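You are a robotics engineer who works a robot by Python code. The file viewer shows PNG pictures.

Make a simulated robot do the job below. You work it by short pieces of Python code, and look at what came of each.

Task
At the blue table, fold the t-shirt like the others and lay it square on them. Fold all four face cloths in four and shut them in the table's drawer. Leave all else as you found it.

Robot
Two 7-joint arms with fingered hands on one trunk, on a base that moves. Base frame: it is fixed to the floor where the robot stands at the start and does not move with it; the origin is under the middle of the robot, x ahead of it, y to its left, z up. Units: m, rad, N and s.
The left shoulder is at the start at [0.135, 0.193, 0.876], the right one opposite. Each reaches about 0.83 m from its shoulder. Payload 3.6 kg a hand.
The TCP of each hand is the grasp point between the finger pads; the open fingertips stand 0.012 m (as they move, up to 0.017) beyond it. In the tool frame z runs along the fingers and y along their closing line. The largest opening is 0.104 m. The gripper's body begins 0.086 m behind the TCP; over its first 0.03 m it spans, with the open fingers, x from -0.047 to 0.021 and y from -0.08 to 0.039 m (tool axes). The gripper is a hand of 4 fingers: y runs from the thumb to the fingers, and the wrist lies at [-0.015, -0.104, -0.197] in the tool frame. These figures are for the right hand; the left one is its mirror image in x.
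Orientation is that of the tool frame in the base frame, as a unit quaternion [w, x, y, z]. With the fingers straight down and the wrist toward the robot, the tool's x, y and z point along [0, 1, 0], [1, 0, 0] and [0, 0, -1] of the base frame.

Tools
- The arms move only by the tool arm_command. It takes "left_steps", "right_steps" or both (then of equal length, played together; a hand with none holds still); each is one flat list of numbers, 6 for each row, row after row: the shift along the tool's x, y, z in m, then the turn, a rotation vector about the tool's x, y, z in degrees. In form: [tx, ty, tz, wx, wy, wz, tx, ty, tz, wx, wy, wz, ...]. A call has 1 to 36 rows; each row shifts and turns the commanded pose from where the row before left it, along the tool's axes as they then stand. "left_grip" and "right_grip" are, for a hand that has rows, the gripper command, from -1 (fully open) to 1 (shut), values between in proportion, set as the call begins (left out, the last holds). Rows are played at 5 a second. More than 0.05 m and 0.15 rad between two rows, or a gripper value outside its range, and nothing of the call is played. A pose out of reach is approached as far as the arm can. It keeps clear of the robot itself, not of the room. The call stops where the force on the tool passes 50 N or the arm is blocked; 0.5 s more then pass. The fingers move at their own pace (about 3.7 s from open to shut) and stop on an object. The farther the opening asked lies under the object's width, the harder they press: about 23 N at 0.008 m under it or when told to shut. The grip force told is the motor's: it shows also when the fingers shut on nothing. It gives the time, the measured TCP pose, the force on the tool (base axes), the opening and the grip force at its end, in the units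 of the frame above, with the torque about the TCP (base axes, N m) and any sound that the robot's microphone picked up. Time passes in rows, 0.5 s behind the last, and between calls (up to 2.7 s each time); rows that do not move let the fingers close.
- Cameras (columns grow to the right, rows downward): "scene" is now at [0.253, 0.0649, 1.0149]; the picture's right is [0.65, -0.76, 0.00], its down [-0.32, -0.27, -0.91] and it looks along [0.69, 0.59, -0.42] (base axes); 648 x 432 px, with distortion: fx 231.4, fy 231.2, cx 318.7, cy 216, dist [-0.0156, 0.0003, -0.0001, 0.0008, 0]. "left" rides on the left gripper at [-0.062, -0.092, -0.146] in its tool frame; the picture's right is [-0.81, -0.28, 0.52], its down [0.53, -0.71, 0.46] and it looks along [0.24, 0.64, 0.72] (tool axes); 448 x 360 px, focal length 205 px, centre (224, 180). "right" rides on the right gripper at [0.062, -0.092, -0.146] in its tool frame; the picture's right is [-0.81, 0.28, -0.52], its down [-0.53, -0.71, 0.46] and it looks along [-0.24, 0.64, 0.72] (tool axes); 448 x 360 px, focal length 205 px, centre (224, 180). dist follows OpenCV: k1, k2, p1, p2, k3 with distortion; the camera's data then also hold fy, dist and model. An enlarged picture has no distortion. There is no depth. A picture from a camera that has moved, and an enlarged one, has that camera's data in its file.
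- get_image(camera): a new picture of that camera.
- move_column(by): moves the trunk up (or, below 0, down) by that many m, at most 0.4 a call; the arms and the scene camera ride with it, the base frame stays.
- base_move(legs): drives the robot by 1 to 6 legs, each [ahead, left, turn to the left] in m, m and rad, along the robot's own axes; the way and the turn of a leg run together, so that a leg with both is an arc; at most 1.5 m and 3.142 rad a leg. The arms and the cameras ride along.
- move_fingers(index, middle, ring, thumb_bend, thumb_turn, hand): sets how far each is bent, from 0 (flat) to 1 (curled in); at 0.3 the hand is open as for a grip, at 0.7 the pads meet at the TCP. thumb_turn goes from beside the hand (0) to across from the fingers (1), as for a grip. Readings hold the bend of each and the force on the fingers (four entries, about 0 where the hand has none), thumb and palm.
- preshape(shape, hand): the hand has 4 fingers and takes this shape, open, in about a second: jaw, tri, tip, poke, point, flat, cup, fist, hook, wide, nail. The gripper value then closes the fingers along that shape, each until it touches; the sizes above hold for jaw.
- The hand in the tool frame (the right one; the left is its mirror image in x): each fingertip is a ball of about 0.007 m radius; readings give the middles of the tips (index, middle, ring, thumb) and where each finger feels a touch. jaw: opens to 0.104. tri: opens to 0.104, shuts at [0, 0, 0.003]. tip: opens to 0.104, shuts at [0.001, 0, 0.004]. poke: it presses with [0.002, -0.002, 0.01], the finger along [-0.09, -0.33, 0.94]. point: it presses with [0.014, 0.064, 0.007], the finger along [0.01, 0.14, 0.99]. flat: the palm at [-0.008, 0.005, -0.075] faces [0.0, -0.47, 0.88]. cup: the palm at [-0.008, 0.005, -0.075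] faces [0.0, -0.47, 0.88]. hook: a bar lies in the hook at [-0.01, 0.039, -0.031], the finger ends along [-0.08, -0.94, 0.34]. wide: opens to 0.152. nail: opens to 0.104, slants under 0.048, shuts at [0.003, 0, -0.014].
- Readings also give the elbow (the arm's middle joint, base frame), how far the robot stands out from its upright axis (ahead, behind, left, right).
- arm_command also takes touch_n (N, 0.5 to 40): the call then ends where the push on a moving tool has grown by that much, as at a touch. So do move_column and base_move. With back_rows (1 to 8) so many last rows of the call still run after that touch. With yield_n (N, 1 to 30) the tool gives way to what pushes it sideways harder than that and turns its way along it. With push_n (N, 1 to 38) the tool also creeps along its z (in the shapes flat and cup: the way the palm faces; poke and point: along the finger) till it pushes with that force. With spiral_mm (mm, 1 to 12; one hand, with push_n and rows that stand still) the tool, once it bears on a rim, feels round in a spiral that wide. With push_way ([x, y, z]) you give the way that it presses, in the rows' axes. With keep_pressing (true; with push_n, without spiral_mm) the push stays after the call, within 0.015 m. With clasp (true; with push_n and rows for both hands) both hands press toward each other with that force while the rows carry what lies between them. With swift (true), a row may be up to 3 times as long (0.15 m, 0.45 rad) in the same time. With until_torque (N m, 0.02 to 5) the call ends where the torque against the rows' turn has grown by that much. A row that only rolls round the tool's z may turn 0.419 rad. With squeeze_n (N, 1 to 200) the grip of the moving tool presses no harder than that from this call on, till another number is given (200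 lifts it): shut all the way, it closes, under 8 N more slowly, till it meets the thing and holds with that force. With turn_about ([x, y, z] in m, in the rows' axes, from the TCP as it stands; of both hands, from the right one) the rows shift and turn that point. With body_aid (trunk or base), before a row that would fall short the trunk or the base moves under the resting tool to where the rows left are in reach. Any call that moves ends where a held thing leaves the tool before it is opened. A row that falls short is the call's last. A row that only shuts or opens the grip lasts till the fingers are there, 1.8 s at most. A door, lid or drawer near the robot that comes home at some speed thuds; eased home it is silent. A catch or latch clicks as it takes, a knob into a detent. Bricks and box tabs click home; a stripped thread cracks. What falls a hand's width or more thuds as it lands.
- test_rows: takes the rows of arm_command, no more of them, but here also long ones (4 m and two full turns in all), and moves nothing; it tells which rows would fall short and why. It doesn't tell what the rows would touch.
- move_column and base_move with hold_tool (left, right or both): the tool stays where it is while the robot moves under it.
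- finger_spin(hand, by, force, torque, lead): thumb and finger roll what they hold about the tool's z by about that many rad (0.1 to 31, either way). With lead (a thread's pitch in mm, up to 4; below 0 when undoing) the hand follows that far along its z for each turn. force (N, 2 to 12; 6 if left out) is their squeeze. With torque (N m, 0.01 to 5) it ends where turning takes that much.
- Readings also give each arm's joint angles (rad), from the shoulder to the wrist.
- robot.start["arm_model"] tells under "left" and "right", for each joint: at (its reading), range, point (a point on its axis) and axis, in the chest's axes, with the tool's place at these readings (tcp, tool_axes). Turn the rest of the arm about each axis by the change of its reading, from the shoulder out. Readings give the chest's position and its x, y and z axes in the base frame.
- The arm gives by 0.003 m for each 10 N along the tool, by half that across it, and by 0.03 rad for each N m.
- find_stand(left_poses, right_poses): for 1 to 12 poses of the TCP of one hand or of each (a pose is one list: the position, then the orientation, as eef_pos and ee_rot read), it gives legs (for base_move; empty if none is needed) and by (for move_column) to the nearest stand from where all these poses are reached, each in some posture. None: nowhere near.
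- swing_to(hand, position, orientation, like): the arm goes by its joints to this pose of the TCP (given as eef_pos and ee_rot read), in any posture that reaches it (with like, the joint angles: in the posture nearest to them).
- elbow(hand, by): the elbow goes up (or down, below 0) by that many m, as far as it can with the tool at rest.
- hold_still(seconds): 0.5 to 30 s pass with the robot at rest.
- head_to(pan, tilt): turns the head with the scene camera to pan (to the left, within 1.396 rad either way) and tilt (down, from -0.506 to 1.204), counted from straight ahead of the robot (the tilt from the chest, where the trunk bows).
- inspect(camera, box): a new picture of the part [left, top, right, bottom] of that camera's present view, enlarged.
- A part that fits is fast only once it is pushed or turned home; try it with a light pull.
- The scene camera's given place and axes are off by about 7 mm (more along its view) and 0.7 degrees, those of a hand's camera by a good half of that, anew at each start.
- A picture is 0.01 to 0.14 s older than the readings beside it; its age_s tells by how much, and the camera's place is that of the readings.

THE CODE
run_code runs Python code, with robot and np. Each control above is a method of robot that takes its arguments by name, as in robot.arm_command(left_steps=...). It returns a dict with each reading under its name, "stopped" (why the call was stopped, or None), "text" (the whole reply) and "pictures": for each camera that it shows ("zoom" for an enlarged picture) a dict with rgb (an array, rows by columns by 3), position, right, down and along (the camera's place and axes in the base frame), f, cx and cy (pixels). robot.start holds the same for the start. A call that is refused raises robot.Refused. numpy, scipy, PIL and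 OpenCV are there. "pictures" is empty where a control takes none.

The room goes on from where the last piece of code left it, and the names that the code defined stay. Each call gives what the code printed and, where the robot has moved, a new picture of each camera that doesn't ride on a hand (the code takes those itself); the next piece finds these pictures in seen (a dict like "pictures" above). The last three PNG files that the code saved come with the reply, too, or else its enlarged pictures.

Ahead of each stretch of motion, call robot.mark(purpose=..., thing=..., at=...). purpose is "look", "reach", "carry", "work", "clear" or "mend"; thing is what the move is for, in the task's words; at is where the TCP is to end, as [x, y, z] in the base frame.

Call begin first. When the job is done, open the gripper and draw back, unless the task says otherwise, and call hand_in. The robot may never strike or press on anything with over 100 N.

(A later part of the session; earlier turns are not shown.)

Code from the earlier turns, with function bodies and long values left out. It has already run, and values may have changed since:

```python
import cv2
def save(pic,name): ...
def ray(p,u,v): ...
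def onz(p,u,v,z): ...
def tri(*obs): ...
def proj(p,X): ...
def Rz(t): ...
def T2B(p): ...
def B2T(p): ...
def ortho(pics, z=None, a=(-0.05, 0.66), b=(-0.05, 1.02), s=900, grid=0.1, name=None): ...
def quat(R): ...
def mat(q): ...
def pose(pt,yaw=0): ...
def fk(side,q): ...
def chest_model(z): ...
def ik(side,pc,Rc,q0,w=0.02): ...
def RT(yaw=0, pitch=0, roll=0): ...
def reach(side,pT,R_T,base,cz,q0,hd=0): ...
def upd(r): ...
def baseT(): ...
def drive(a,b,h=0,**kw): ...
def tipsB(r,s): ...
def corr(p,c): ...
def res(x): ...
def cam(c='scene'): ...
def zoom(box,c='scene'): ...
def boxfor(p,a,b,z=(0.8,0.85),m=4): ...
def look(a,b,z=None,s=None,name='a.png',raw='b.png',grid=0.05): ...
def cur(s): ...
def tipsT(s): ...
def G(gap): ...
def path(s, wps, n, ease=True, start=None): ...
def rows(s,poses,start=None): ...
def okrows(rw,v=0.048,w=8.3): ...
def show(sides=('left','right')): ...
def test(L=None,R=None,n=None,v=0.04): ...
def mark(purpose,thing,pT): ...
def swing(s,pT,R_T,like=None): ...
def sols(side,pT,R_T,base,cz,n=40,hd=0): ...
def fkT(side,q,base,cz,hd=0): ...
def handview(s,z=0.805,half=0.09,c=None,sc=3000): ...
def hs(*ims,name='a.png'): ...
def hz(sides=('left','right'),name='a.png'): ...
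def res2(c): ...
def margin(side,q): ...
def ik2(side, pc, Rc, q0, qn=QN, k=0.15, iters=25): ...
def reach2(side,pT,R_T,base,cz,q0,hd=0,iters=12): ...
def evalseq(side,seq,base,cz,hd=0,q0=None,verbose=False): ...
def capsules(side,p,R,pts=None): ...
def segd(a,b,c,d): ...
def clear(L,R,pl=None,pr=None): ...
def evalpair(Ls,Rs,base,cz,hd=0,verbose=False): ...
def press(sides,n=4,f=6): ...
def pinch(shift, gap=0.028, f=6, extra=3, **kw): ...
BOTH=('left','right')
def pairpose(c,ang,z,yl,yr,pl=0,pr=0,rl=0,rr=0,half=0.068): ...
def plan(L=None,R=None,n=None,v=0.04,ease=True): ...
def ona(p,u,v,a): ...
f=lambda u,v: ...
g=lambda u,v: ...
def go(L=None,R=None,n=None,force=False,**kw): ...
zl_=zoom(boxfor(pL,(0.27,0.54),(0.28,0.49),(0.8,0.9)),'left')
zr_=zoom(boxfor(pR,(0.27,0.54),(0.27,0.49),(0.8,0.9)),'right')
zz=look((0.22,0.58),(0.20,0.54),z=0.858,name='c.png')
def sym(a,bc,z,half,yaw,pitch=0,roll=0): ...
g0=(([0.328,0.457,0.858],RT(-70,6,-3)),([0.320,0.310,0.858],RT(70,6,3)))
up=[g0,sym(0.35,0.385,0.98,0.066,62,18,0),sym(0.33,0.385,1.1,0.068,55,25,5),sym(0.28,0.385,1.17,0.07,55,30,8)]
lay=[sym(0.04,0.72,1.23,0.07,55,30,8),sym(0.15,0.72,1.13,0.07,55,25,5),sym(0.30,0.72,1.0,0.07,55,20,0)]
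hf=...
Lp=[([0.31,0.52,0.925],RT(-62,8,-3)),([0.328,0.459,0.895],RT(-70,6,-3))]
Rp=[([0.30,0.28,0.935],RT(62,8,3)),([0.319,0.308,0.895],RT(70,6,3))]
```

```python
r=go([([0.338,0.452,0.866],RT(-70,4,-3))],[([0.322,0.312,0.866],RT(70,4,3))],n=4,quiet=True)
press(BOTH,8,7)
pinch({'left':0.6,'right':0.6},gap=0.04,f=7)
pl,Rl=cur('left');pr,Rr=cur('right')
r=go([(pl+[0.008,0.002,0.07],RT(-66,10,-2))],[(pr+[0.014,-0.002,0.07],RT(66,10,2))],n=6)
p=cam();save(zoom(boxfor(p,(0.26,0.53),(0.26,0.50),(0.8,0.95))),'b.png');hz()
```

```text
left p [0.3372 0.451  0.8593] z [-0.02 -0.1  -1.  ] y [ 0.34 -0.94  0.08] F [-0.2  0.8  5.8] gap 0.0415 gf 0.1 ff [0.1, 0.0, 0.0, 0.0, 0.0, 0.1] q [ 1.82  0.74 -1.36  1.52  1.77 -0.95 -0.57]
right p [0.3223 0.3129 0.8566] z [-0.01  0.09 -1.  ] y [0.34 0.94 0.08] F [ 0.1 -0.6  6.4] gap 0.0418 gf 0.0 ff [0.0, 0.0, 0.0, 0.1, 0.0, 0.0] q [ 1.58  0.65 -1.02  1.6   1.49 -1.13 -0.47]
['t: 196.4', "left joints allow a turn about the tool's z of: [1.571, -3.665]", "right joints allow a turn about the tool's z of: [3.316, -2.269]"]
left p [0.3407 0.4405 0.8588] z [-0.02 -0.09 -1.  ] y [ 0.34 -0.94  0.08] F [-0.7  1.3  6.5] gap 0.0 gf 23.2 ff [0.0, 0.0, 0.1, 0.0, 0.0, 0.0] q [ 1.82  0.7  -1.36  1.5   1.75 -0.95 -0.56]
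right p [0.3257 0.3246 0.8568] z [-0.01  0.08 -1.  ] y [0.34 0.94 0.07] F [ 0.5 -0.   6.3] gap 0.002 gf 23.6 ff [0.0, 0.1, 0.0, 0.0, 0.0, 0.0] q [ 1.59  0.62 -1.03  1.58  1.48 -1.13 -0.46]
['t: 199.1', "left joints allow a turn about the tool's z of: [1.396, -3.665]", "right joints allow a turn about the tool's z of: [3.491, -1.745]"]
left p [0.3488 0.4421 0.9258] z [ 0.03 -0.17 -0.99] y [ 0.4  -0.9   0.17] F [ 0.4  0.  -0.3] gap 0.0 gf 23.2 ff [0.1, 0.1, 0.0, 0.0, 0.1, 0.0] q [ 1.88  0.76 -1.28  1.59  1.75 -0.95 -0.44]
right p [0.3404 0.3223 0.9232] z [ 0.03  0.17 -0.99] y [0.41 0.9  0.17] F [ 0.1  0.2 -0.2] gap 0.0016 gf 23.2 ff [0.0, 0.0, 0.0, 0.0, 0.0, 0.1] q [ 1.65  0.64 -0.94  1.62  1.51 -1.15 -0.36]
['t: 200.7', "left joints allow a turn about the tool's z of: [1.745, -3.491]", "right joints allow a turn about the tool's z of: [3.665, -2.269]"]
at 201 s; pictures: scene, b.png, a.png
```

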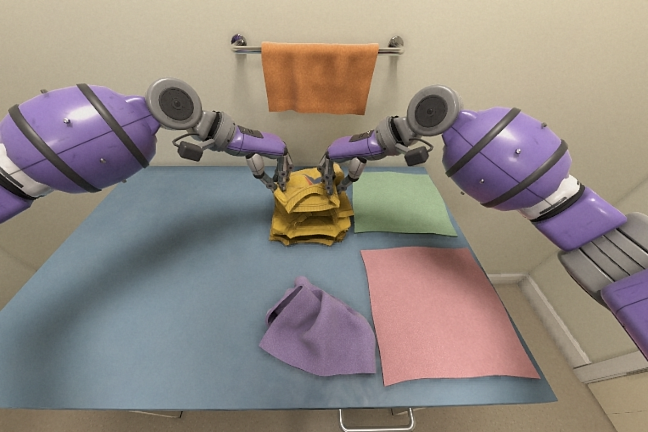

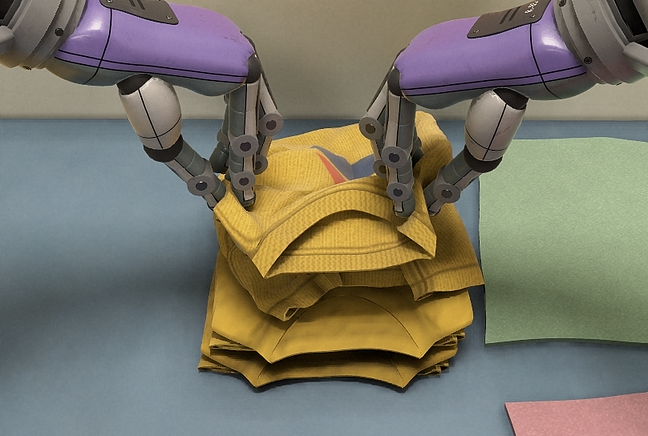

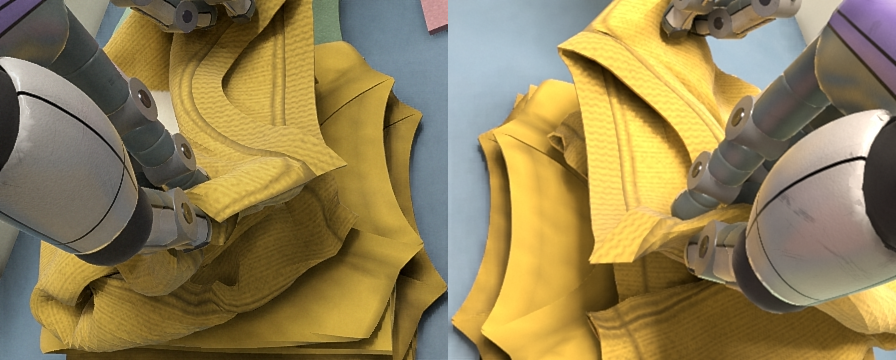

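```python
seq=[sym(0.365,0.383,1.02,0.060,60,18,3),sym(0.35,0.383,1.11,0.060,56,25,6),sym(0.30,0.383,1.185,0.060,55,30,8)]
Lp,Rp=[list(x) for x in zip(*seq)]
test(Lp,Rp,n=16)
r=go(Lp,Rp,n=16)
r=upd(robot.move_column(by=0.07));show();print(r['chest position'])
p=cam();save(zoom(boxfor(p,(0.26,0.36),(0.22,0.55),(0.8,1.28))),'b.png');hs(cam('left')['rgb'],cam('right')['rgb'])
```

```text
every row is in reach
left fingertips at the last pose, as now bent (base frame): [[0.859, 0.711, 1.184], [0.869, 0.725, 1.184], [0.875, 0.743, 1.182], [0.852, 0.723, 1.177]]
right fingertips at the last pose, as now bent (base frame): [[0.898, 0.619, 1.185], [0.917, 0.622, 1.188], [0.933, 0.615, 1.187], [0.906, 0.606, 1.18]]
left p [0.3008 0.4432 1.1848] z [ 0.17 -0.49 -0.86] y [ 0.5  -0.71  0.5 ] F [ 0.3 -0.  -0.3] gap 0.0 gf 22.9 ff [0.0, 0.1, 0.1, 0.0, 0.0, 0.0] q [ 2.16  0.93 -1.04  1.81  1.92 -0.94 -0.03]
right p [0.2989 0.3231 1.1842] z [ 0.17  0.48 -0.86] y [0.49 0.71 0.5 ] F [-0.9  0.3 -0.4] gap 0.0009 gf 22.7 ff [0.0, 0.0, 0.1, 0.0, 0.1, 0.0] q [ 1.92  0.73 -0.67  1.81  1.66 -1.18  0.08]
['t: 204.6', "left joints allow a turn about the tool's z of: [1.92, -3.491]", "right joints allow a turn about the tool's z of: [3.491, -2.443]"]
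left p [0.3016 0.4432 1.2536] z [ 0.17 -0.49 -0.85] y [ 0.5  -0.71  0.51] F [ 0.4 -0.3  0.5] gap 0.0 gf 23.5 ff [0.0, 0.1, 0.1, 0.0, 0.0, 0.0] q [ 1.76  0.7  -0.56  1.75  1.64 -1.26  0.01]
right p [0.2995 0.3233 1.2534] z [ 0.17  0.49 -0.86] y [0.49 0.71 0.5 ] F [-0.8  0.4 -0.4] gap 0.0009 gf 22.8 ff [0.0, 0.0, 0.1, 0.0, 0.0, 0.0] q [ 1.73  0.58 -0.48  1.76  1.54 -1.33  0.05]
['t: 206.1']
[0.4457, 0.4659, 1.2016]
at 207 s; pictures: scene, b.png, a.png
```

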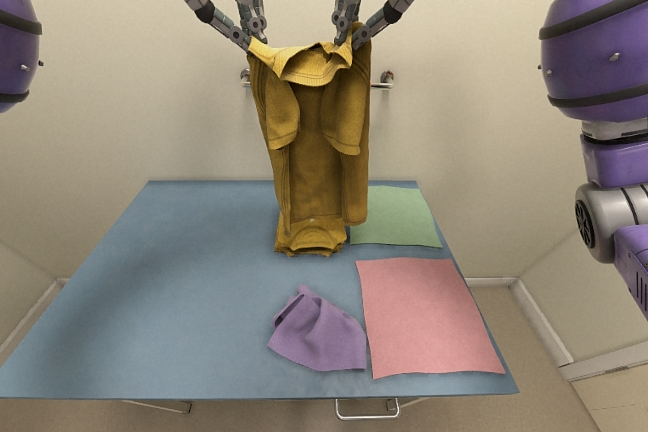

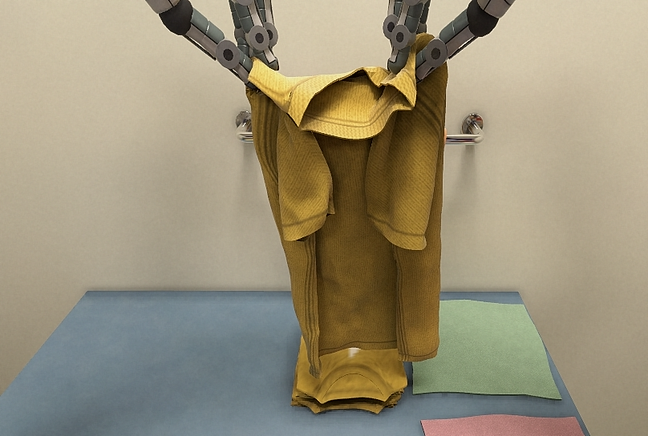

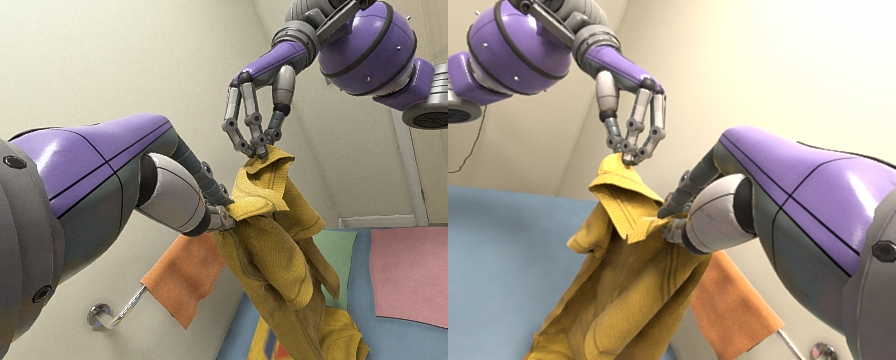

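```python
mark('mend','the t-shirt',[0.48,0.72,0.835])
r=upd(robot.base_move(legs=[[-0.02,0.2,0.0],[-0.165,0.14,0.0]]));print(baseT());show()
seq=[sym(0.045,0.72,1.235,0.060,55,30,8)]
Lp,Rp=[list(x) for x in zip(*seq)]
r=go(Lp,Rp,n=6,quiet=True)
seq=[sym(0.13,0.72,1.165,0.060,55,26,6),sym(0.22,0.72,1.08,0.060,55,22,3),sym(0.29,0.72,1.01,0.060,55,20,0)]
Lp,Rp=[list(x) for x in zip(*seq)]
test(Lp,Rp,n=16)
r=go(Lp,Rp,n=16)
p=cam();save(zoom(boxfor(p,(0.0,0.36),(0.55,0.9),(0.8,1.05))),'b.png');hs(cam('left')['rgb'],cam('right')['rgb'])
```

```text
[-0.4071  0.7126 -0.0016]
left p [0.1195 0.7841 1.2552] z [ 0.17 -0.49 -0.85] y [ 0.5  -0.71  0.5 ] F [ 0.1 -0.2  0. ] gap 0.0 gf 23.4 ff [0.1, 0.0, 0.1, 0.0, 0.1, 0.0] q [ 1.77  0.7  -0.56  1.75  1.64 -1.26  0.01]
right p [0.1175 0.6645 1.2545] z [ 0.17  0.49 -0.86] y [0.49 0.71 0.5 ] F [-1.   0.3 -1. ] gap 0.0009 gf 22.9 ff [0.0, 0.0, 0.0, 0.0, 0.0, 0.0] q [ 1.73  0.58 -0.49  1.76  1.54 -1.33  0.05]
['t: 210.9']
every row is in reach
left fingertips at the last pose, as now bent (base frame): [[0.716, 1.017, 1.006], [0.725, 1.031, 1.008], [0.73, 1.049, 1.01], [0.709, 1.029, 1.003]]
right fingertips at the last pose, as now bent (base frame): [[0.759, 0.924, 1.008], [0.776, 0.927, 1.012], [0.791, 0.917, 1.014], [0.766, 0.91, 1.007]]
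left p [0.2901 0.7806 1.0098] z [ 0.2  -0.28 -0.94] y [ 0.53 -0.77  0.34] F [ 0.3 -0.3  0.2] gap 0.0 gf 22.9 ff [0.0, 0.1, 0.1, 0.1, 0.0, 0.0] q [ 1.6   0.39 -0.74  1.04  1.43 -1.04 -0.66]
right p [0.2892 0.6584 1.0094] z [ 0.19  0.28 -0.94] y [0.54 0.77 0.34] F [-0.2  0.5 -0.4] gap 0.0009 gf 23.6 ff [0.0, 0.0, 0.0, 0.0, 0.0, 0.1] q [ 1.58  0.33 -0.66  1.03  1.35 -1.08 -0.65]
['t: 216.5', "left joints allow a turn about the tool's z of: [0.349, -2.443]", "right joints allow a turn about the tool's z of: [2.443, -0.349]"]
at 217 s; pictures: scene, b.png, a.png
```

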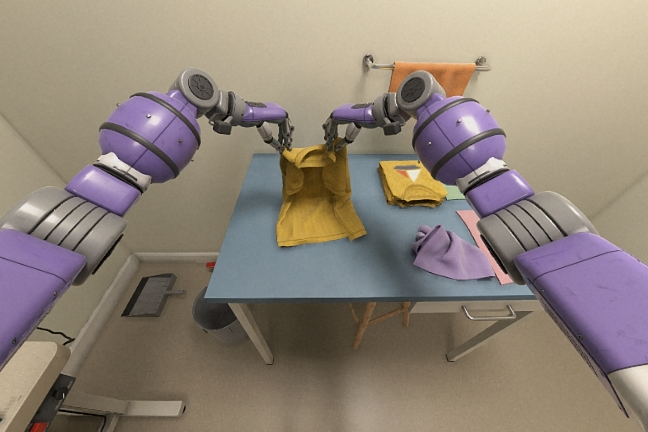

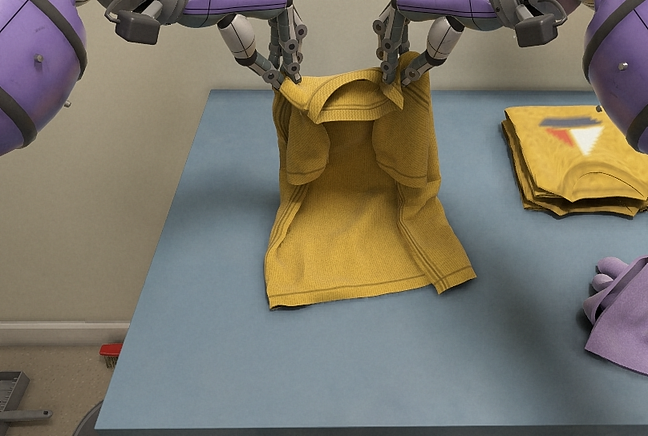

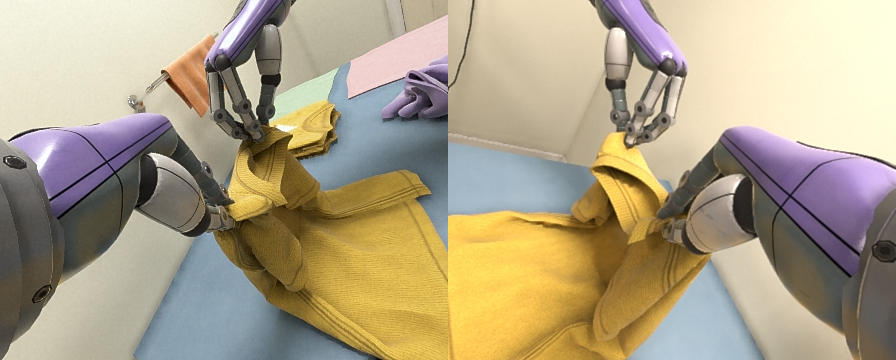

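```python
r=drive(-0.215,0.72,hold_tool='both')
r=upd(robot.move_column(by=-0.09,hold_tool='both'));show();print(r['chest position'])
seq=[sym(0.38,0.72,0.94,0.060,52,16,0),sym(0.46,0.72,0.875,0.060,48,12,0),sym(0.515,0.72,0.832,0.060,45,10,0)]
Lp,Rp=[list(x) for x in zip(*seq)]
print(evalpair(Lp,Rp,baseT()[:2],r['chest position'][2]))
test(Lp,Rp,n=16)
```

```text
base [-0.2187  0.7201 -0.0046]
left p [0.2864 0.7807 1.0103] z [ 0.19 -0.28 -0.94] y [ 0.54 -0.77  0.34] F [ 0.1 -0.3  0.1] gap 0.0 gf 22.7 ff [0.0, 0.0, 0.0, 0.0, 0.1, 0.0] q [ 1.56  0.8  -0.64  2.12  1.33 -1.2   0.12]
right p [0.2861 0.6584 1.01  ] z [ 0.19  0.28 -0.94] y [0.54 0.77 0.34] F [-0.1  0.5 -0.2] gap 0.0009 gf 22.2 ff [0.0, 0.0, 0.0, 0.1, 0.0, 0.0] q [ 1.49  0.72 -0.54  2.11  1.29 -1.28  0.09]
['t: 223.9']
[0.3306, 0.7951, 1.1144]
(0.49, 0.49, [0.057, 0.056, 0.057])
every row is in reach
left fingertips at the last pose, as now bent (base frame): [[0.923, 1.106, 0.827], [0.93, 1.122, 0.83], [0.932, 1.14, 0.832], [0.914, 1.117, 0.826]]
right fingertips at the last pose, as now bent (base frame): [[0.966, 1.014, 0.828], [0.984, 1.015, 0.831], [0.997, 1.003, 0.834], [0.972, 1.0, 0.829]]
at 224 s; pictures: scene
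```

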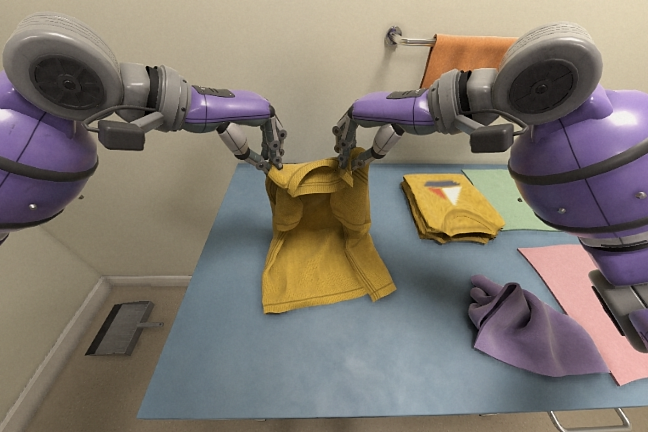

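```python
r=go(Lp,Rp,n=15)
hz();zz=look((0.05,0.62),(0.50,0.96),z=0.808,name='c.png')
```

```text
left p [0.5146 0.7809 0.8322] z [ 0.12 -0.13 -0.98] y [ 0.69 -0.7   0.17] F [ 0.2 -0.5  0.6] gap 0.0 gf 23.2 ff [0.0, 0.0, 0.0, 0.0, 0.0, 0.0] q [ 1.7   0.26 -0.82  0.82  1.22 -0.96 -0.53]
right p [0.5145 0.6603 0.8312] z [ 0.12  0.12 -0.98] y [0.69 0.7  0.17] F [-0.3  0.6  0.2] gap 0.0008 gf 22.9 ff [0.1, 0.0, 0.1, 0.0, 0.0, 0.1] q [ 1.68  0.22 -0.74  0.81  1.15 -0.98 -0.56]
['t: 227.3', "left joints allow a turn about the tool's z of: [0.175, -1.745]", "right joints allow a turn about the tool's z of: [1.745, -0.175]"]
at 227 s; pictures: scene, a.png, c.png, b.png
```

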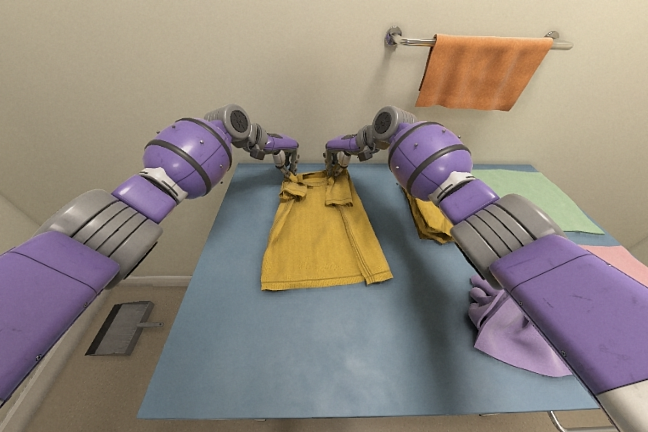

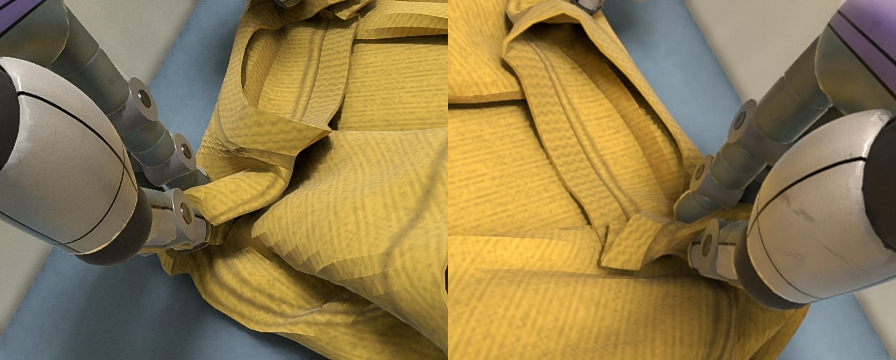

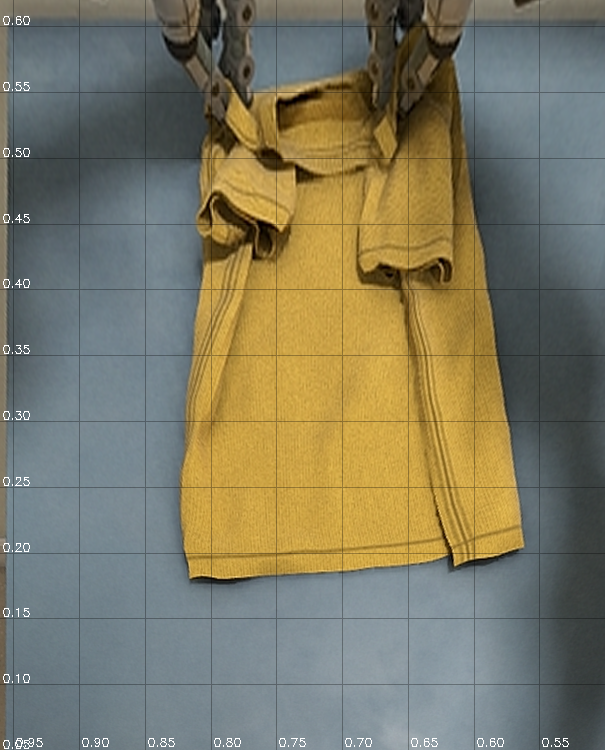

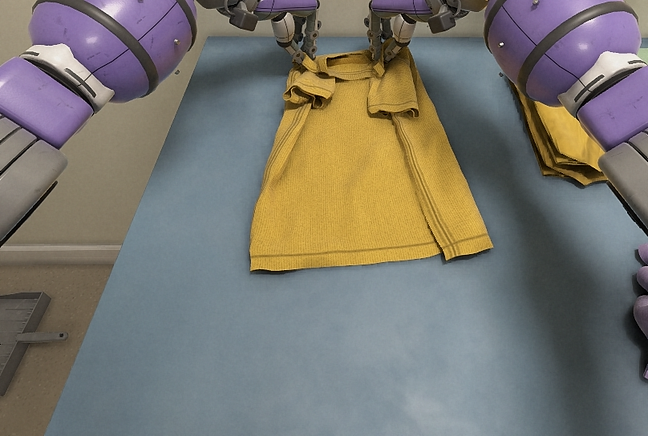

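```python
mark('mend','the t-shirt hem',[0.20,0.71,0.85])
seq=[sym(0.520,0.72,0.836,0.066,45,10,0),sym(0.524,0.72,0.845,0.072,45,12,0),sym(0.51,0.72,0.90,0.08,45,14,0)]
Lp,Rp=[[(*w,t) for w,t in zip(x,[1,2,3])] for x in zip(*seq)]
r=go(Lp,Rp,n=10,ease=False,lg=G(0.036),rg=G(0.036),quiet=True)
Lp=[([0.36,0.81,0.92],RT(-48,8)),([0.205,0.80,0.87],RT(-50,0))];Rp=[([0.36,0.61,0.92],RT(48,8)),([0.215,0.59,0.87],RT(50,0))]
test(Lp,Rp)
r=go(Lp,Rp)
hs(handview('left',z=0.806,half=0.09),handview('right',z=0.808,half=0.09));zz=look((0.05,0.62),(0.50,0.96),z=0.808,name='c.png')
```

```text
every row is in reach
left fingertips at the last pose, as now bent (base frame): [[0.649, 0.993, 0.867], [0.657, 1.008, 0.867], [0.665, 1.023, 0.871], [0.606, 1.021, 0.868]]
right fingertips at the last pose, as now bent (base frame): [[0.723, 0.847, 0.867], [0.739, 0.842, 0.866], [0.754, 0.838, 0.87], [0.713, 0.795, 0.867]]
left p [0.2051 0.7992 0.8703] z [ 0. -0. -1.] y [ 0.64 -0.77  0.  ] F [ 0.6 -0.3  0.4] gap 0.035 gf 0.1 ff [0.0, 0.0, 0.1, 0.1, 0.1, 0.1] q [ 1.38  0.87 -0.84  2.34  1.06 -1.35  0.35]
right p [0.2145 0.5907 0.8706] z [ 0.    0.01 -1.  ] y [0.64 0.77 0.01] F [0.  0.3 0.2] gap 0.0374 gf 0.1 ff [0.0, 0.0, 0.0, 0.0, 0.0, 0.0] q [ 1.22  0.96 -0.64  2.3   1.18 -1.32  0.16]
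['t: 233.1', "left joints allow a turn about the tool's z of: [3.665, -2.094]", "right joints allow a turn about the tool's z of: [2.269, -3.491]"]
at 233 s; pictures: scene, a.png, c.png, b.png
```

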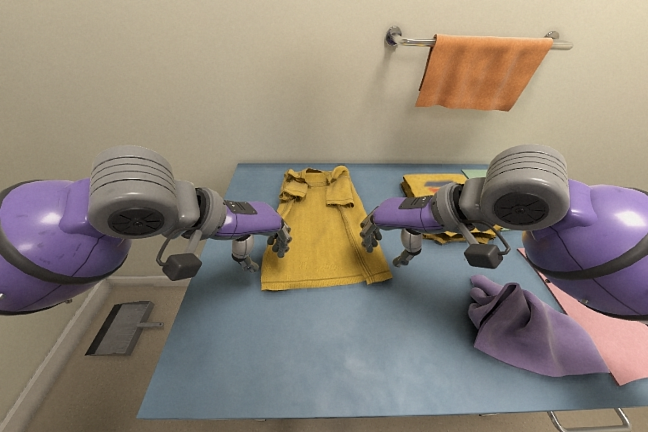

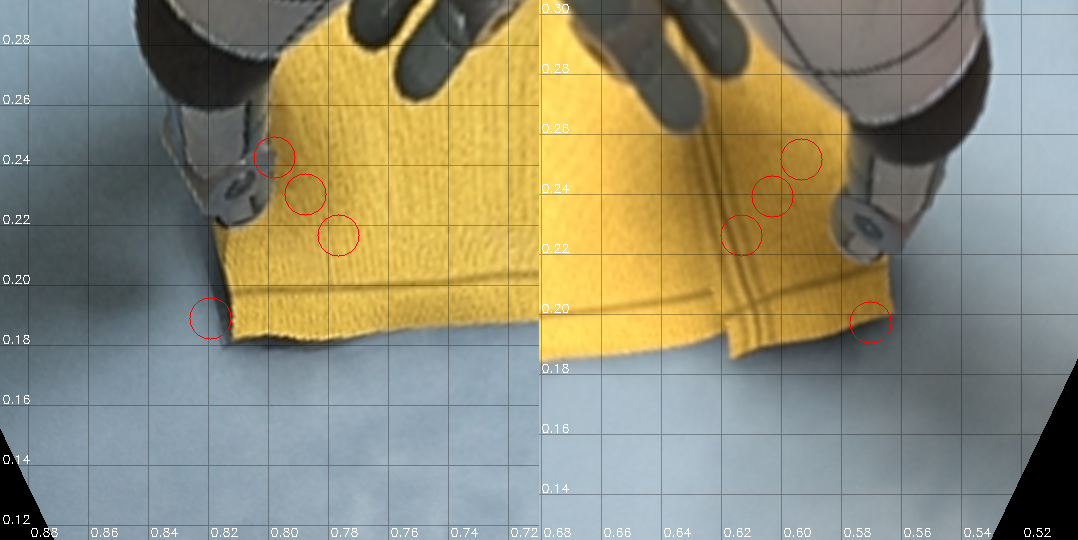

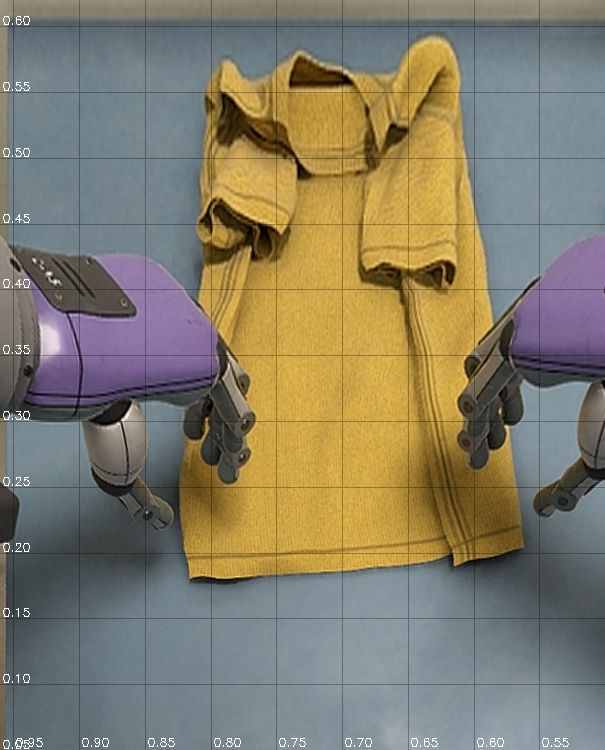

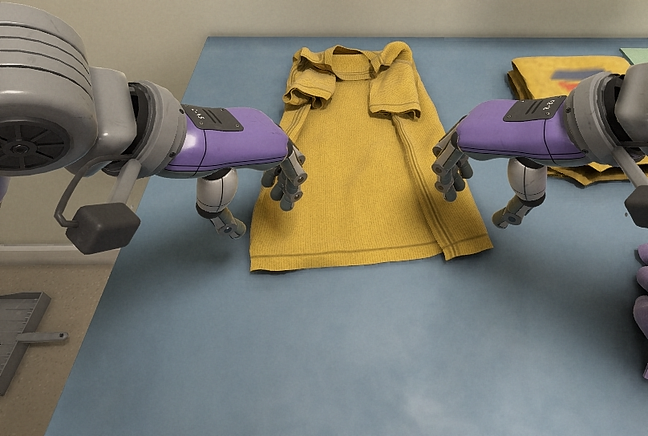

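```python
r=go([([0.208,0.794,0.821],RT(-50,0))],[([0.215,0.606,0.845],RT(25,0)),([0.215,0.610,0.823],RT(16,0))],n=7,quiet=True)
press(BOTH,5,7)
pinch({'left':0.5,'right':0.5},gap=0.036,f=7)
Lp=[([0.208,0.80,0.85],RT(-50,3),1),([0.195,0.84,0.865],RT(-52,6),2),([0.19,0.862,0.86],RT(-55,8),3)]
Rp=[([0.215,0.608,0.85],RT(25,3),1),([0.203,0.595,0.865],RT(35,6),2),([0.197,0.585,0.86],RT(40,8),3)]
test(Lp,Rp,n=11)
r=go(Lp,Rp,n=11)
hz();zz=look((0.05,0.62),(0.50,0.96),z=0.808,name='c.png')
```

```text
left p [0.2087 0.7939 0.8127] z [ 0.01 -0.01 -1.  ] y [ 0.64 -0.77  0.01] F [ 1.1 -0.8  8.5] gap 0.0357 gf 0.1 ff [0.0, 0.0, 0.1, 0.0, 0.0, 0.0] q [ 1.25  0.85 -0.91  2.27  0.91 -1.22  0.3 ]
right p [0.2157 0.6101 0.8145] z [ 0.01  0.01 -1.  ] y [0.96 0.28 0.01] F [0.3 0.3 8.4] gap 0.0363 gf 0.0 ff [0.0, 0.0, 0.0, 0.0, 0.0, 0.0] q [ 1.09  0.78 -0.78  2.39  0.53 -1.54  0.82]
['t: 236.3', "left joints allow a turn about the tool's z of: [3.665, -1.047]", "right joints allow a turn about the tool's z of: [0.524, -4.014]"]
left p [0.2134 0.7868 0.8135] z [ 0.  0. -1.] y [ 0.64 -0.77  0.  ] F [-0.5 -0.6  5.8] gap 0.0 gf 23.3 ff [0.0, 0.0, 0.0, 0.0, 0.1, 0.0] q [ 1.27  0.82 -0.92  2.25  0.91 -1.25  0.3 ]
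right p [0.2235 0.6116 0.8151] z [-0.  0. -1.] y [0.96 0.28 0.  ] F [-0.3 -0.4  6.8] gap 0.0 gf 23.4 ff [0.0, 0.0, 0.1, 0.1, 0.0, 0.0] q [ 1.11  0.76 -0.78  2.36  0.54 -1.55  0.8 ]
['t: 238.7', "left joints allow a turn about the tool's z of: [3.491, -1.047]", "right joints allow a turn about the tool's z of: [0.524, -4.014]"]
every row is in reach
left fingertips at the last pose, as now bent (base frame): [[0.591, 1.054, 0.852], [0.601, 1.071, 0.853], [0.605, 1.085, 0.857], [0.582, 1.067, 0.851]]
right fingertips at the last pose, as now bent (base frame): [[0.703, 0.816, 0.854], [0.718, 0.809, 0.854], [0.732, 0.797, 0.856], [0.7, 0.799, 0.851]]
left p [0.1899 0.8615 0.8578] z [ 0.08 -0.12 -0.99] y [ 0.57 -0.81  0.14] F [ 0.8 -4.3  0.1] gap 0.0 gf 23.2 ff [0.1, 0.0, 0.0, 0.0, 0.0, 0.0] q [ 1.12  1.24 -0.71  2.38  1.25 -0.9   0.04]
right p [0.1962 0.5871 0.8573] z [ 0.1   0.09 -0.99] y [0.76 0.64 0.14] F [-0.1  4.3  0.1] gap 0.0 gf 22.8 ff [0.0, 0.0, 0.0, 0.0, 0.0, 0.0] q [ 1.    1.1  -0.59  2.46  0.92 -1.1   0.41]
['t: 241.3', "left joints allow a turn about the tool's z of: [3.491, -0.349]", "right joints allow a turn about the tool's z of: [0.175, -3.84]"]
at 241 s; pictures: scene, a.png, c.png, b.png
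```

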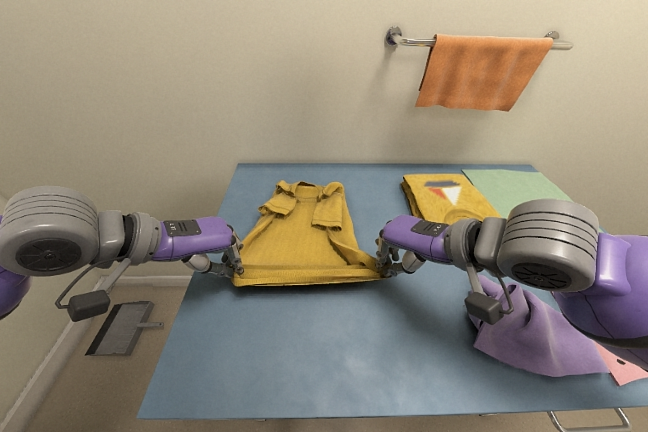

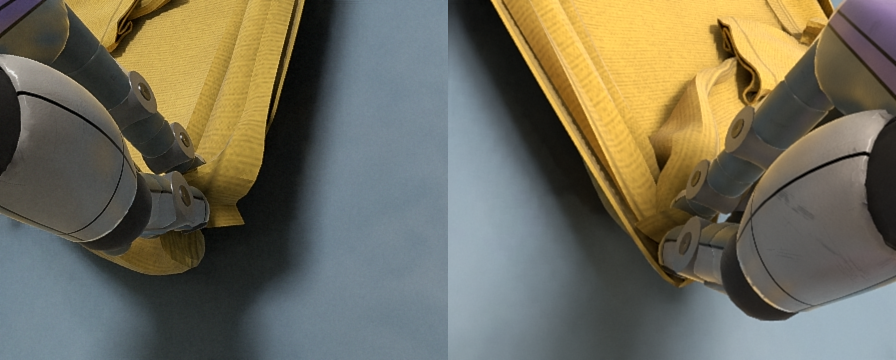

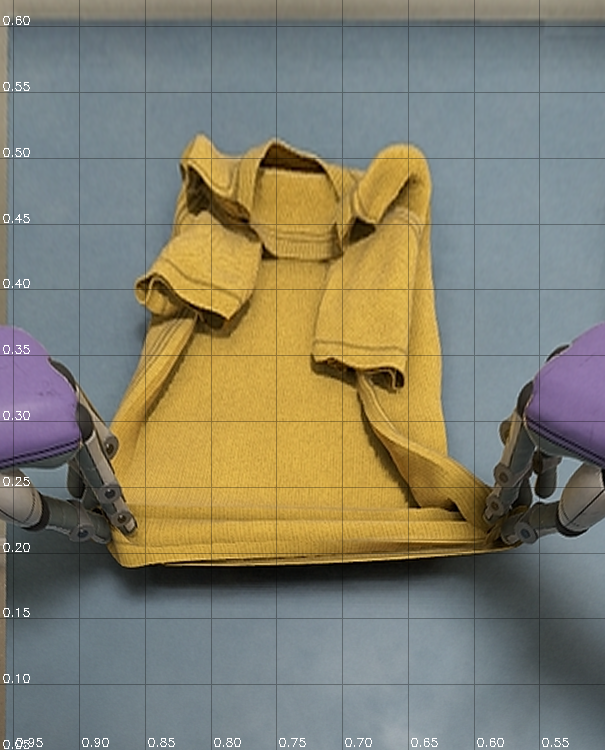

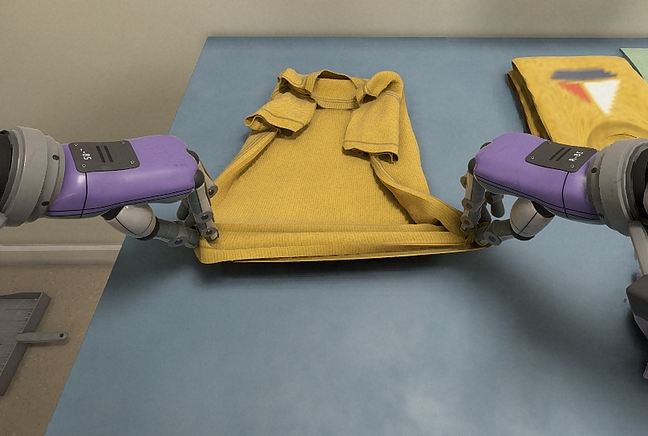

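```python
r=go([([0.205,0.858,0.84],RT(-55,5))],[([0.208,0.592,0.84],RT(45,5))],n=4,quiet=True)
r=drive(-0.30,0.725);show()
pl,Rl=cur('left');pr,Rr=cur('right')
Lp=[(pl+[-0.002,0.002,-0.018],RT(-55,0),1),(pl+[-0.012,0.016,-0.019],RT(-55,-2),2),(pl+[-0.03,0.055,-0.019],RT(-57,-3),3.2),(pl+[-0.015,0.06,0.04],RT(-57,0),4)]
Rp=[(pr+[-0.002,-0.002,-0.018],RT(45,0),1),(pr+[-0.014,-0.012,-0.019],RT(48,-2),2),(pr+[-0.033,-0.045,-0.019],RT(55,-3),3.2),(pr+[-0.015,-0.05,0.04],RT(55,0),4)]
test(Lp,Rp,n=16)
r=go(Lp[:1],Rp[:1],n=3,quiet=True)
r=go([(w[0],w[1],w[2]-1) for w in Lp[1:]],[(w[0],w[1],w[2]-1) for w in Rp[1:]],n=13,ease=False,lg=G(0.034),rg=G(0.034))
zz=look((0.0,0.62),(0.48,0.98),z=0.808,name='c.png')
```

```text
base [-0.3014  0.7264 -0.0036]
left p [0.123  0.8629 0.8398] z [ 0.05 -0.07 -1.  ] y [ 0.57 -0.82  0.08] F [ 0.3 -2.8  0.1] gap 0.0 gf 23.1 ff [0.0, 0.1, 0.0, 0.1, 0.1, 0.0] q [ 1.16  1.14 -0.75  2.3   1.22 -1.    0.03]
right p [0.1258 0.5952 0.8403] z [ 0.06  0.06 -1.  ] y [0.71 0.7  0.09] F [-0.1  3.  -0.1] gap 0.0 gf 23.1 ff [0.0, 0.1, 0.0, 0.0, 0.0, 0.0] q [ 1.07  1.03 -0.65  2.36  1.   -1.13  0.26]
['t: 244.0']
every row is in reach
left fingertips at the last pose, as now bent (base frame): [[0.497, 1.072, 0.873], [0.499, 1.095, 0.876], [0.507, 1.108, 0.879], [0.488, 1.084, 0.876]]
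right fingertips at the last pose, as now bent (base frame): [[0.639, 0.748, 0.874], [0.656, 0.739, 0.877], [0.672, 0.733, 0.879], [0.638, 0.733, 0.877]]
left p [0.1087 0.9232 0.88  ] z [-0.    0.01 -1.  ] y [ 0.54 -0.84 -0.01] F [ 0.2 -0.2  0.1] gap 0.034 gf 0.0 ff [0.1, 0.0, 0.0, 0.0, 0.0, 0.1] q [ 1.21  1.33 -0.65  2.29  1.52 -1.07 -0.16]
right p [0.1107 0.5446 0.8799] z [-0. -0. -1.] y [ 0.57  0.82 -0.01] F [-0.   0.2 -0.3] gap 0.0351 gf 0.0 ff [0.0, 0.0, 0.0, 0.0, 0.0, 0.1] q [ 1.16  1.2  -0.56  2.31  1.42 -1.18 -0.05]
['t: 248.9', "left joints allow a turn about the tool's z of: [3.316, -0.524]", "right joints allow a turn about the tool's z of: [0.524, -3.316]"]
at 249 s; pictures: scene, c.png, b.png
```

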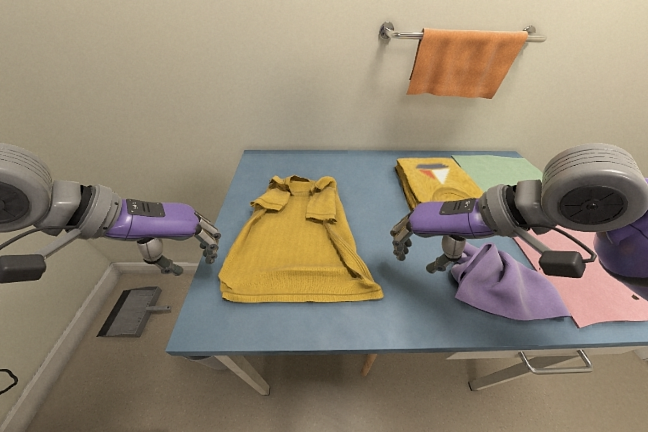

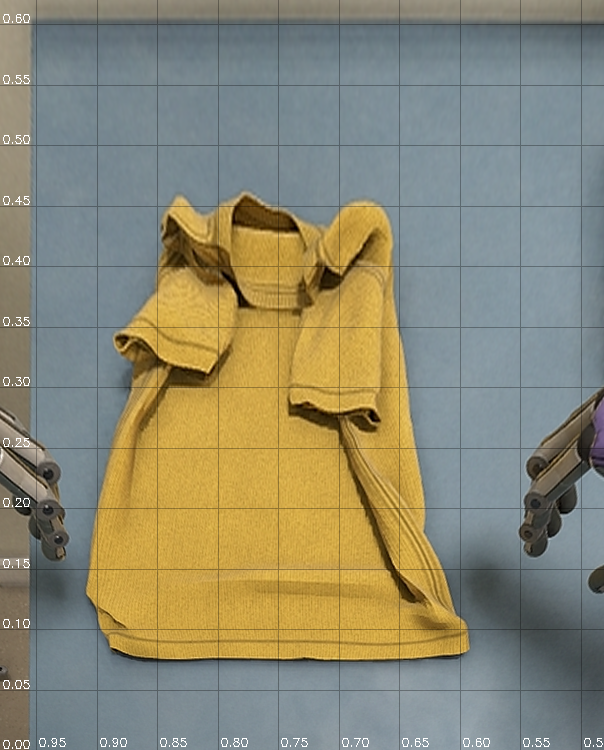

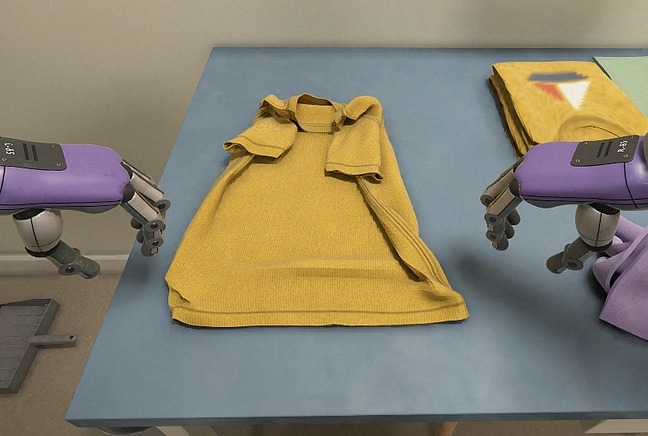

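```python
mark('mend','the t-shirt collar',[0.50,0.757,0.83])
Rp=[([0.25,0.66,0.92],RT(35,0)),([0.390,0.760,0.86],RT(12,0))]
Lp=[([0.20,0.93,0.90],RT(-55,0))]
test(Lp,Rp)
r=go(Lp,Rp,rg=G(0.032))
hs(handview('right',z=0.81,half=0.09),cv2.resize(zoom([90,110,320,295],'right')['rgb'],None,fx=1.5,fy=1.5))
```

```text
every row is in reach
left fingertips at the last pose, as now bent (base frame): [[0.59, 1.11, 0.897], [0.6, 1.124, 0.897], [0.608, 1.138, 0.901], [0.551, 1.141, 0.897]]
right fingertips at the last pose, as now bent (base frame): [[0.831, 1.065, 0.857], [0.841, 1.051, 0.857], [0.85, 1.038, 0.861], [0.795, 1.032, 0.858]]
left p [0.2001 0.9306 0.9   ] z [ 0. -0. -1.] y [ 0.58 -0.81  0.  ] F [0.4 0.1 0.2] gap 0.034 gf 0.0 ff [0.0, 0.0, 0.1, 0.0, 0.0, 0.0] q [ 1.41  1.06 -0.68  1.95  1.5  -1.27 -0.25]
right p [0.39   0.76   0.8611] z [ 0.  0. -1.] y [0.98 0.21 0.  ] F [0.3 0.3 0.1] gap 0.0334 gf 0.1 ff [0.1, 0.0, 0.0, 0.0, 0.0, 0.0] q [ 1.76  0.06 -0.98  1.06  0.59 -1.28  0.59]
['t: 252.2', "left joints allow a turn about the tool's z of: [2.793, -2.967]", "right joints allow a turn about the tool's z of: [0.873, -0.873]"]
at 252 s; pictures: scene, a.png
```

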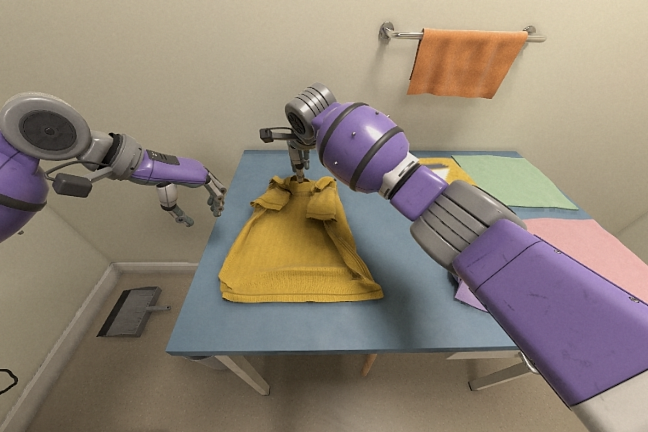

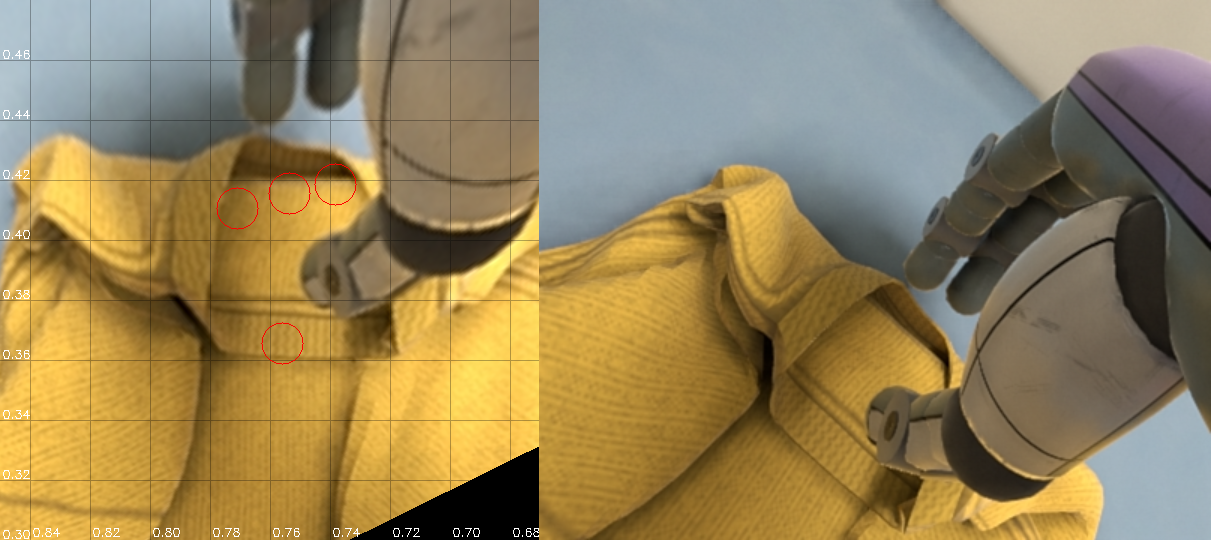

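```python
r=drive(-0.215,0.74,hold_tool='both')
r=go(None,[([0.384,0.757,0.823],RT(10,0))],n=4,rg=G(0.029),quiet=True)
press(['right'],5,7)
pinch({'right':0.8},gap=0.029,f=7)
r=go(None,[([0.405,0.757,0.85],RT(10,0),1),([0.44,0.757,0.855],RT(10,-4),2),([0.475,0.757,0.828],RT(10,-4),3)],n=10)
hz(['right']);zz=look((0.0,0.62),(0.48,0.98),z=0.808,name='c.png')
```

```text
base [-0.2078  0.7337 -0.0046]
right p [0.3849 0.7573 0.8145] z [ 0.01  0.   -1.  ] y [0.98 0.17 0.01] F [ 0.2 -0.5  7.2] gap 0.0271 gf 0.0 ff [0.1, 0.0, 0.0, 0.0, 0.0, 0.0] q [ 1.52  0.26 -1.03  1.59  0.46 -1.45  0.84]
['t: 257.3', "right joints allow a turn about the tool's z of: [1.745, -1.745]"]
right p [0.3955 0.7599 0.815 ] z [ 0.  0. -1.] y [0.98 0.18 0.  ] F [-0.8  0.2  6.4] gap 0.0 gf 22.7 ff [0.1, 0.0, 0.0, 0.1, 0.1, 0.1] q [ 1.54  0.23 -1.03  1.53  0.47 -1.43  0.82]
['t: 259.3', "right joints allow a turn about the tool's z of: [1.571, -1.745]"]
right p [0.4746 0.7562 0.8239] z [-0.07 -0.01 -1.  ] y [ 0.98  0.17 -0.07] F [-0.3  0.1 -0.2] gap 0.0 gf 22.7 ff [0.0, 0.0, 0.1, 0.1, 0.0, 0.0] q [ 1.72  0.05 -0.96  0.98  0.58 -1.28  0.57]
['t: 261.8', "right joints allow a turn about the tool's z of: [0.873, -0.873]"]
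at 262 s; pictures: scene, a.png, c.png, b.png
```

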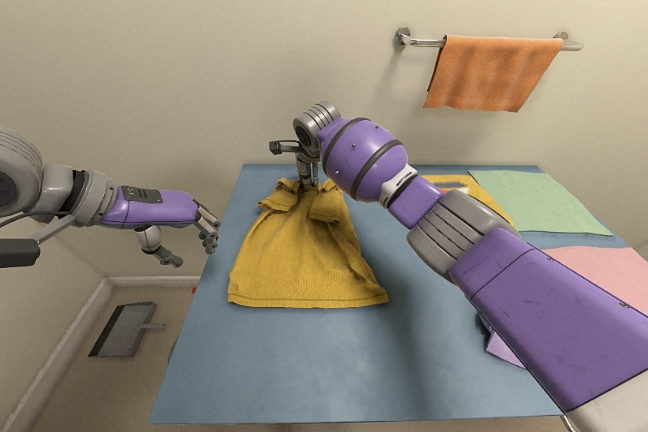

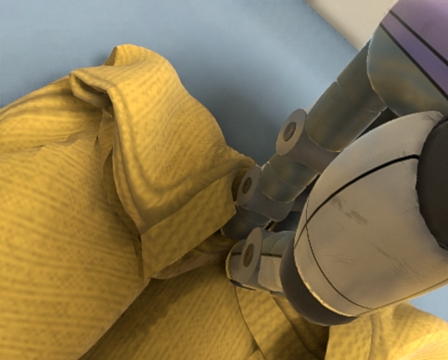

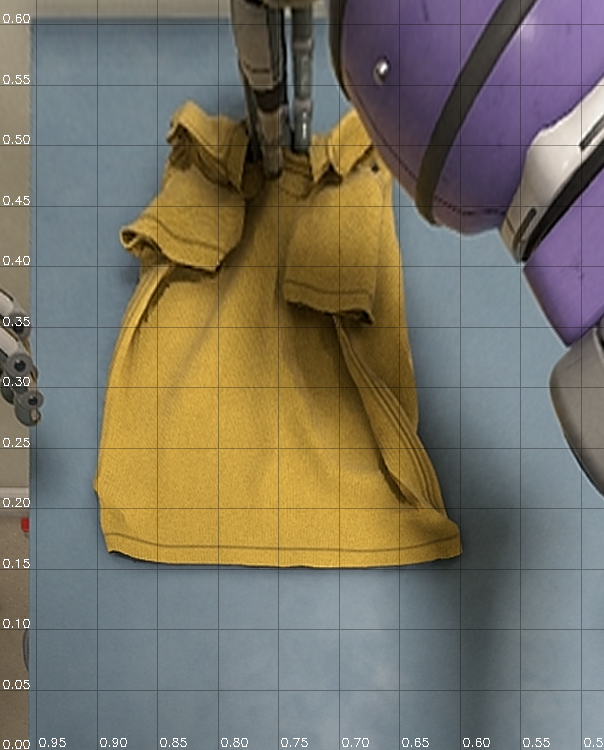

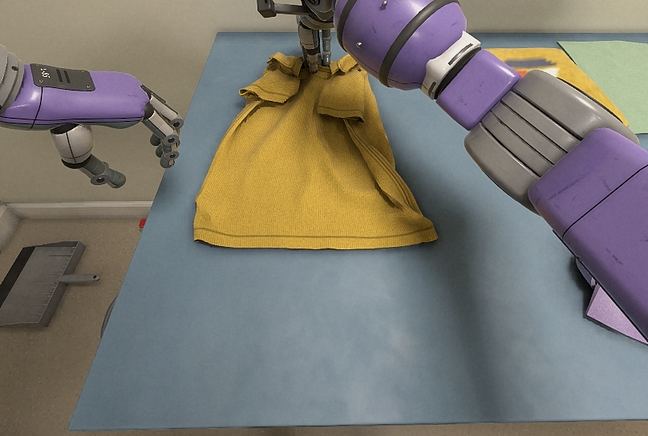

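```python
mark('mend','the t-shirt hem',[0.09,0.76,0.82])
Lp=[([0.185,0.82,0.87],RT(-45,0)),([0.176,0.757,0.822],RT(-35,0))]
test(Lp,None)
r=go(Lp,None,n=9,lg=G(0.03))
press(['left'],5,7)
pinch({'left':0.8},gap=0.03,f=7)
pl,Rl=cur('left')
r=go([(pl+[0,0,0.016],Rl)],None,n=2,quiet=True)
r=drive(-0.31,0.735);show()
hz(['right']);zz=look((0.0,0.62),(0.48,0.98),z=0.808,name='c.png')
```

```text
every row is in reach
left fingertips at the last pose, as now bent (base frame): [[0.641, 0.948, 0.818], [0.645, 0.964, 0.818], [0.649, 0.98, 0.822], [0.594, 0.964, 0.819]]
left p [0.1758 0.7571 0.8221] z [ 0.  0. -1.] y [ 0.82 -0.57 -0.  ] F [ 0.3 -0.   0.2] gap 0.031 gf 0.0 ff [0.0, 0.0, 0.1, 0.0, 0.1, 0.0] q [ 1.27  0.62 -1.04  2.43  0.56 -1.57  0.78]
['t: 264.3', "left joints allow a turn about the tool's z of: [2.269, -0.524]"]
left p [0.1757 0.7564 0.8128] z [ 0. -0. -1.] y [ 0.82 -0.57  0.  ] F [0.3 0.3 8.3] gap 0.0315 gf 0.1 ff [0.0, 0.0, 0.0, 0.0, 0.1, 0.0] q [ 1.25  0.63 -1.06  2.42  0.53 -1.54  0.77]
['t: 265.5', "left joints allow a turn about the tool's z of: [2.269, -0.524]"]
left p [0.1859 0.7492 0.8134] z [ 0.  0. -1.] y [ 0.82 -0.57  0.  ] F [ 0.2 -0.1  7. ] gap 0.0 gf 22.7 ff [0.1, 0.0, 0.0, 0.0, 0.1, 0.1] q [ 1.27  0.6  -1.06  2.37  0.54 -1.54  0.76]
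['t: 267.9', "left joints allow a turn about the tool's z of: [2.269, -0.698]"]
base [-0.3184  0.7414 -0.0066]
left p [0.0813 0.7505 0.8269] z [ 0.  0. -1.] y [ 0.82 -0.57 -0.  ] F [ 0.9  0.1 -0.1] gap 0.0 gf 23.0 ff [0.0, 0.0, 0.1, 0.0, 0.1, 0.0] q [ 1.29  0.59 -1.03  2.39  0.58 -1.58  0.77]
right p [0.371  0.7562 0.8244] z [-0.07 -0.02 -1.  ] y [ 0.98  0.16 -0.07] F [-0.2 -0.   0. ] gap 0.0 gf 23.2 ff [0.0, 0.0, 0.1, 0.0, 0.1, 0.1] q [ 1.72  0.05 -0.96  0.98  0.58 -1.28  0.57]
['t: 271.0']
at 271 s; pictures: scene, a.png, c.png, b.png
```

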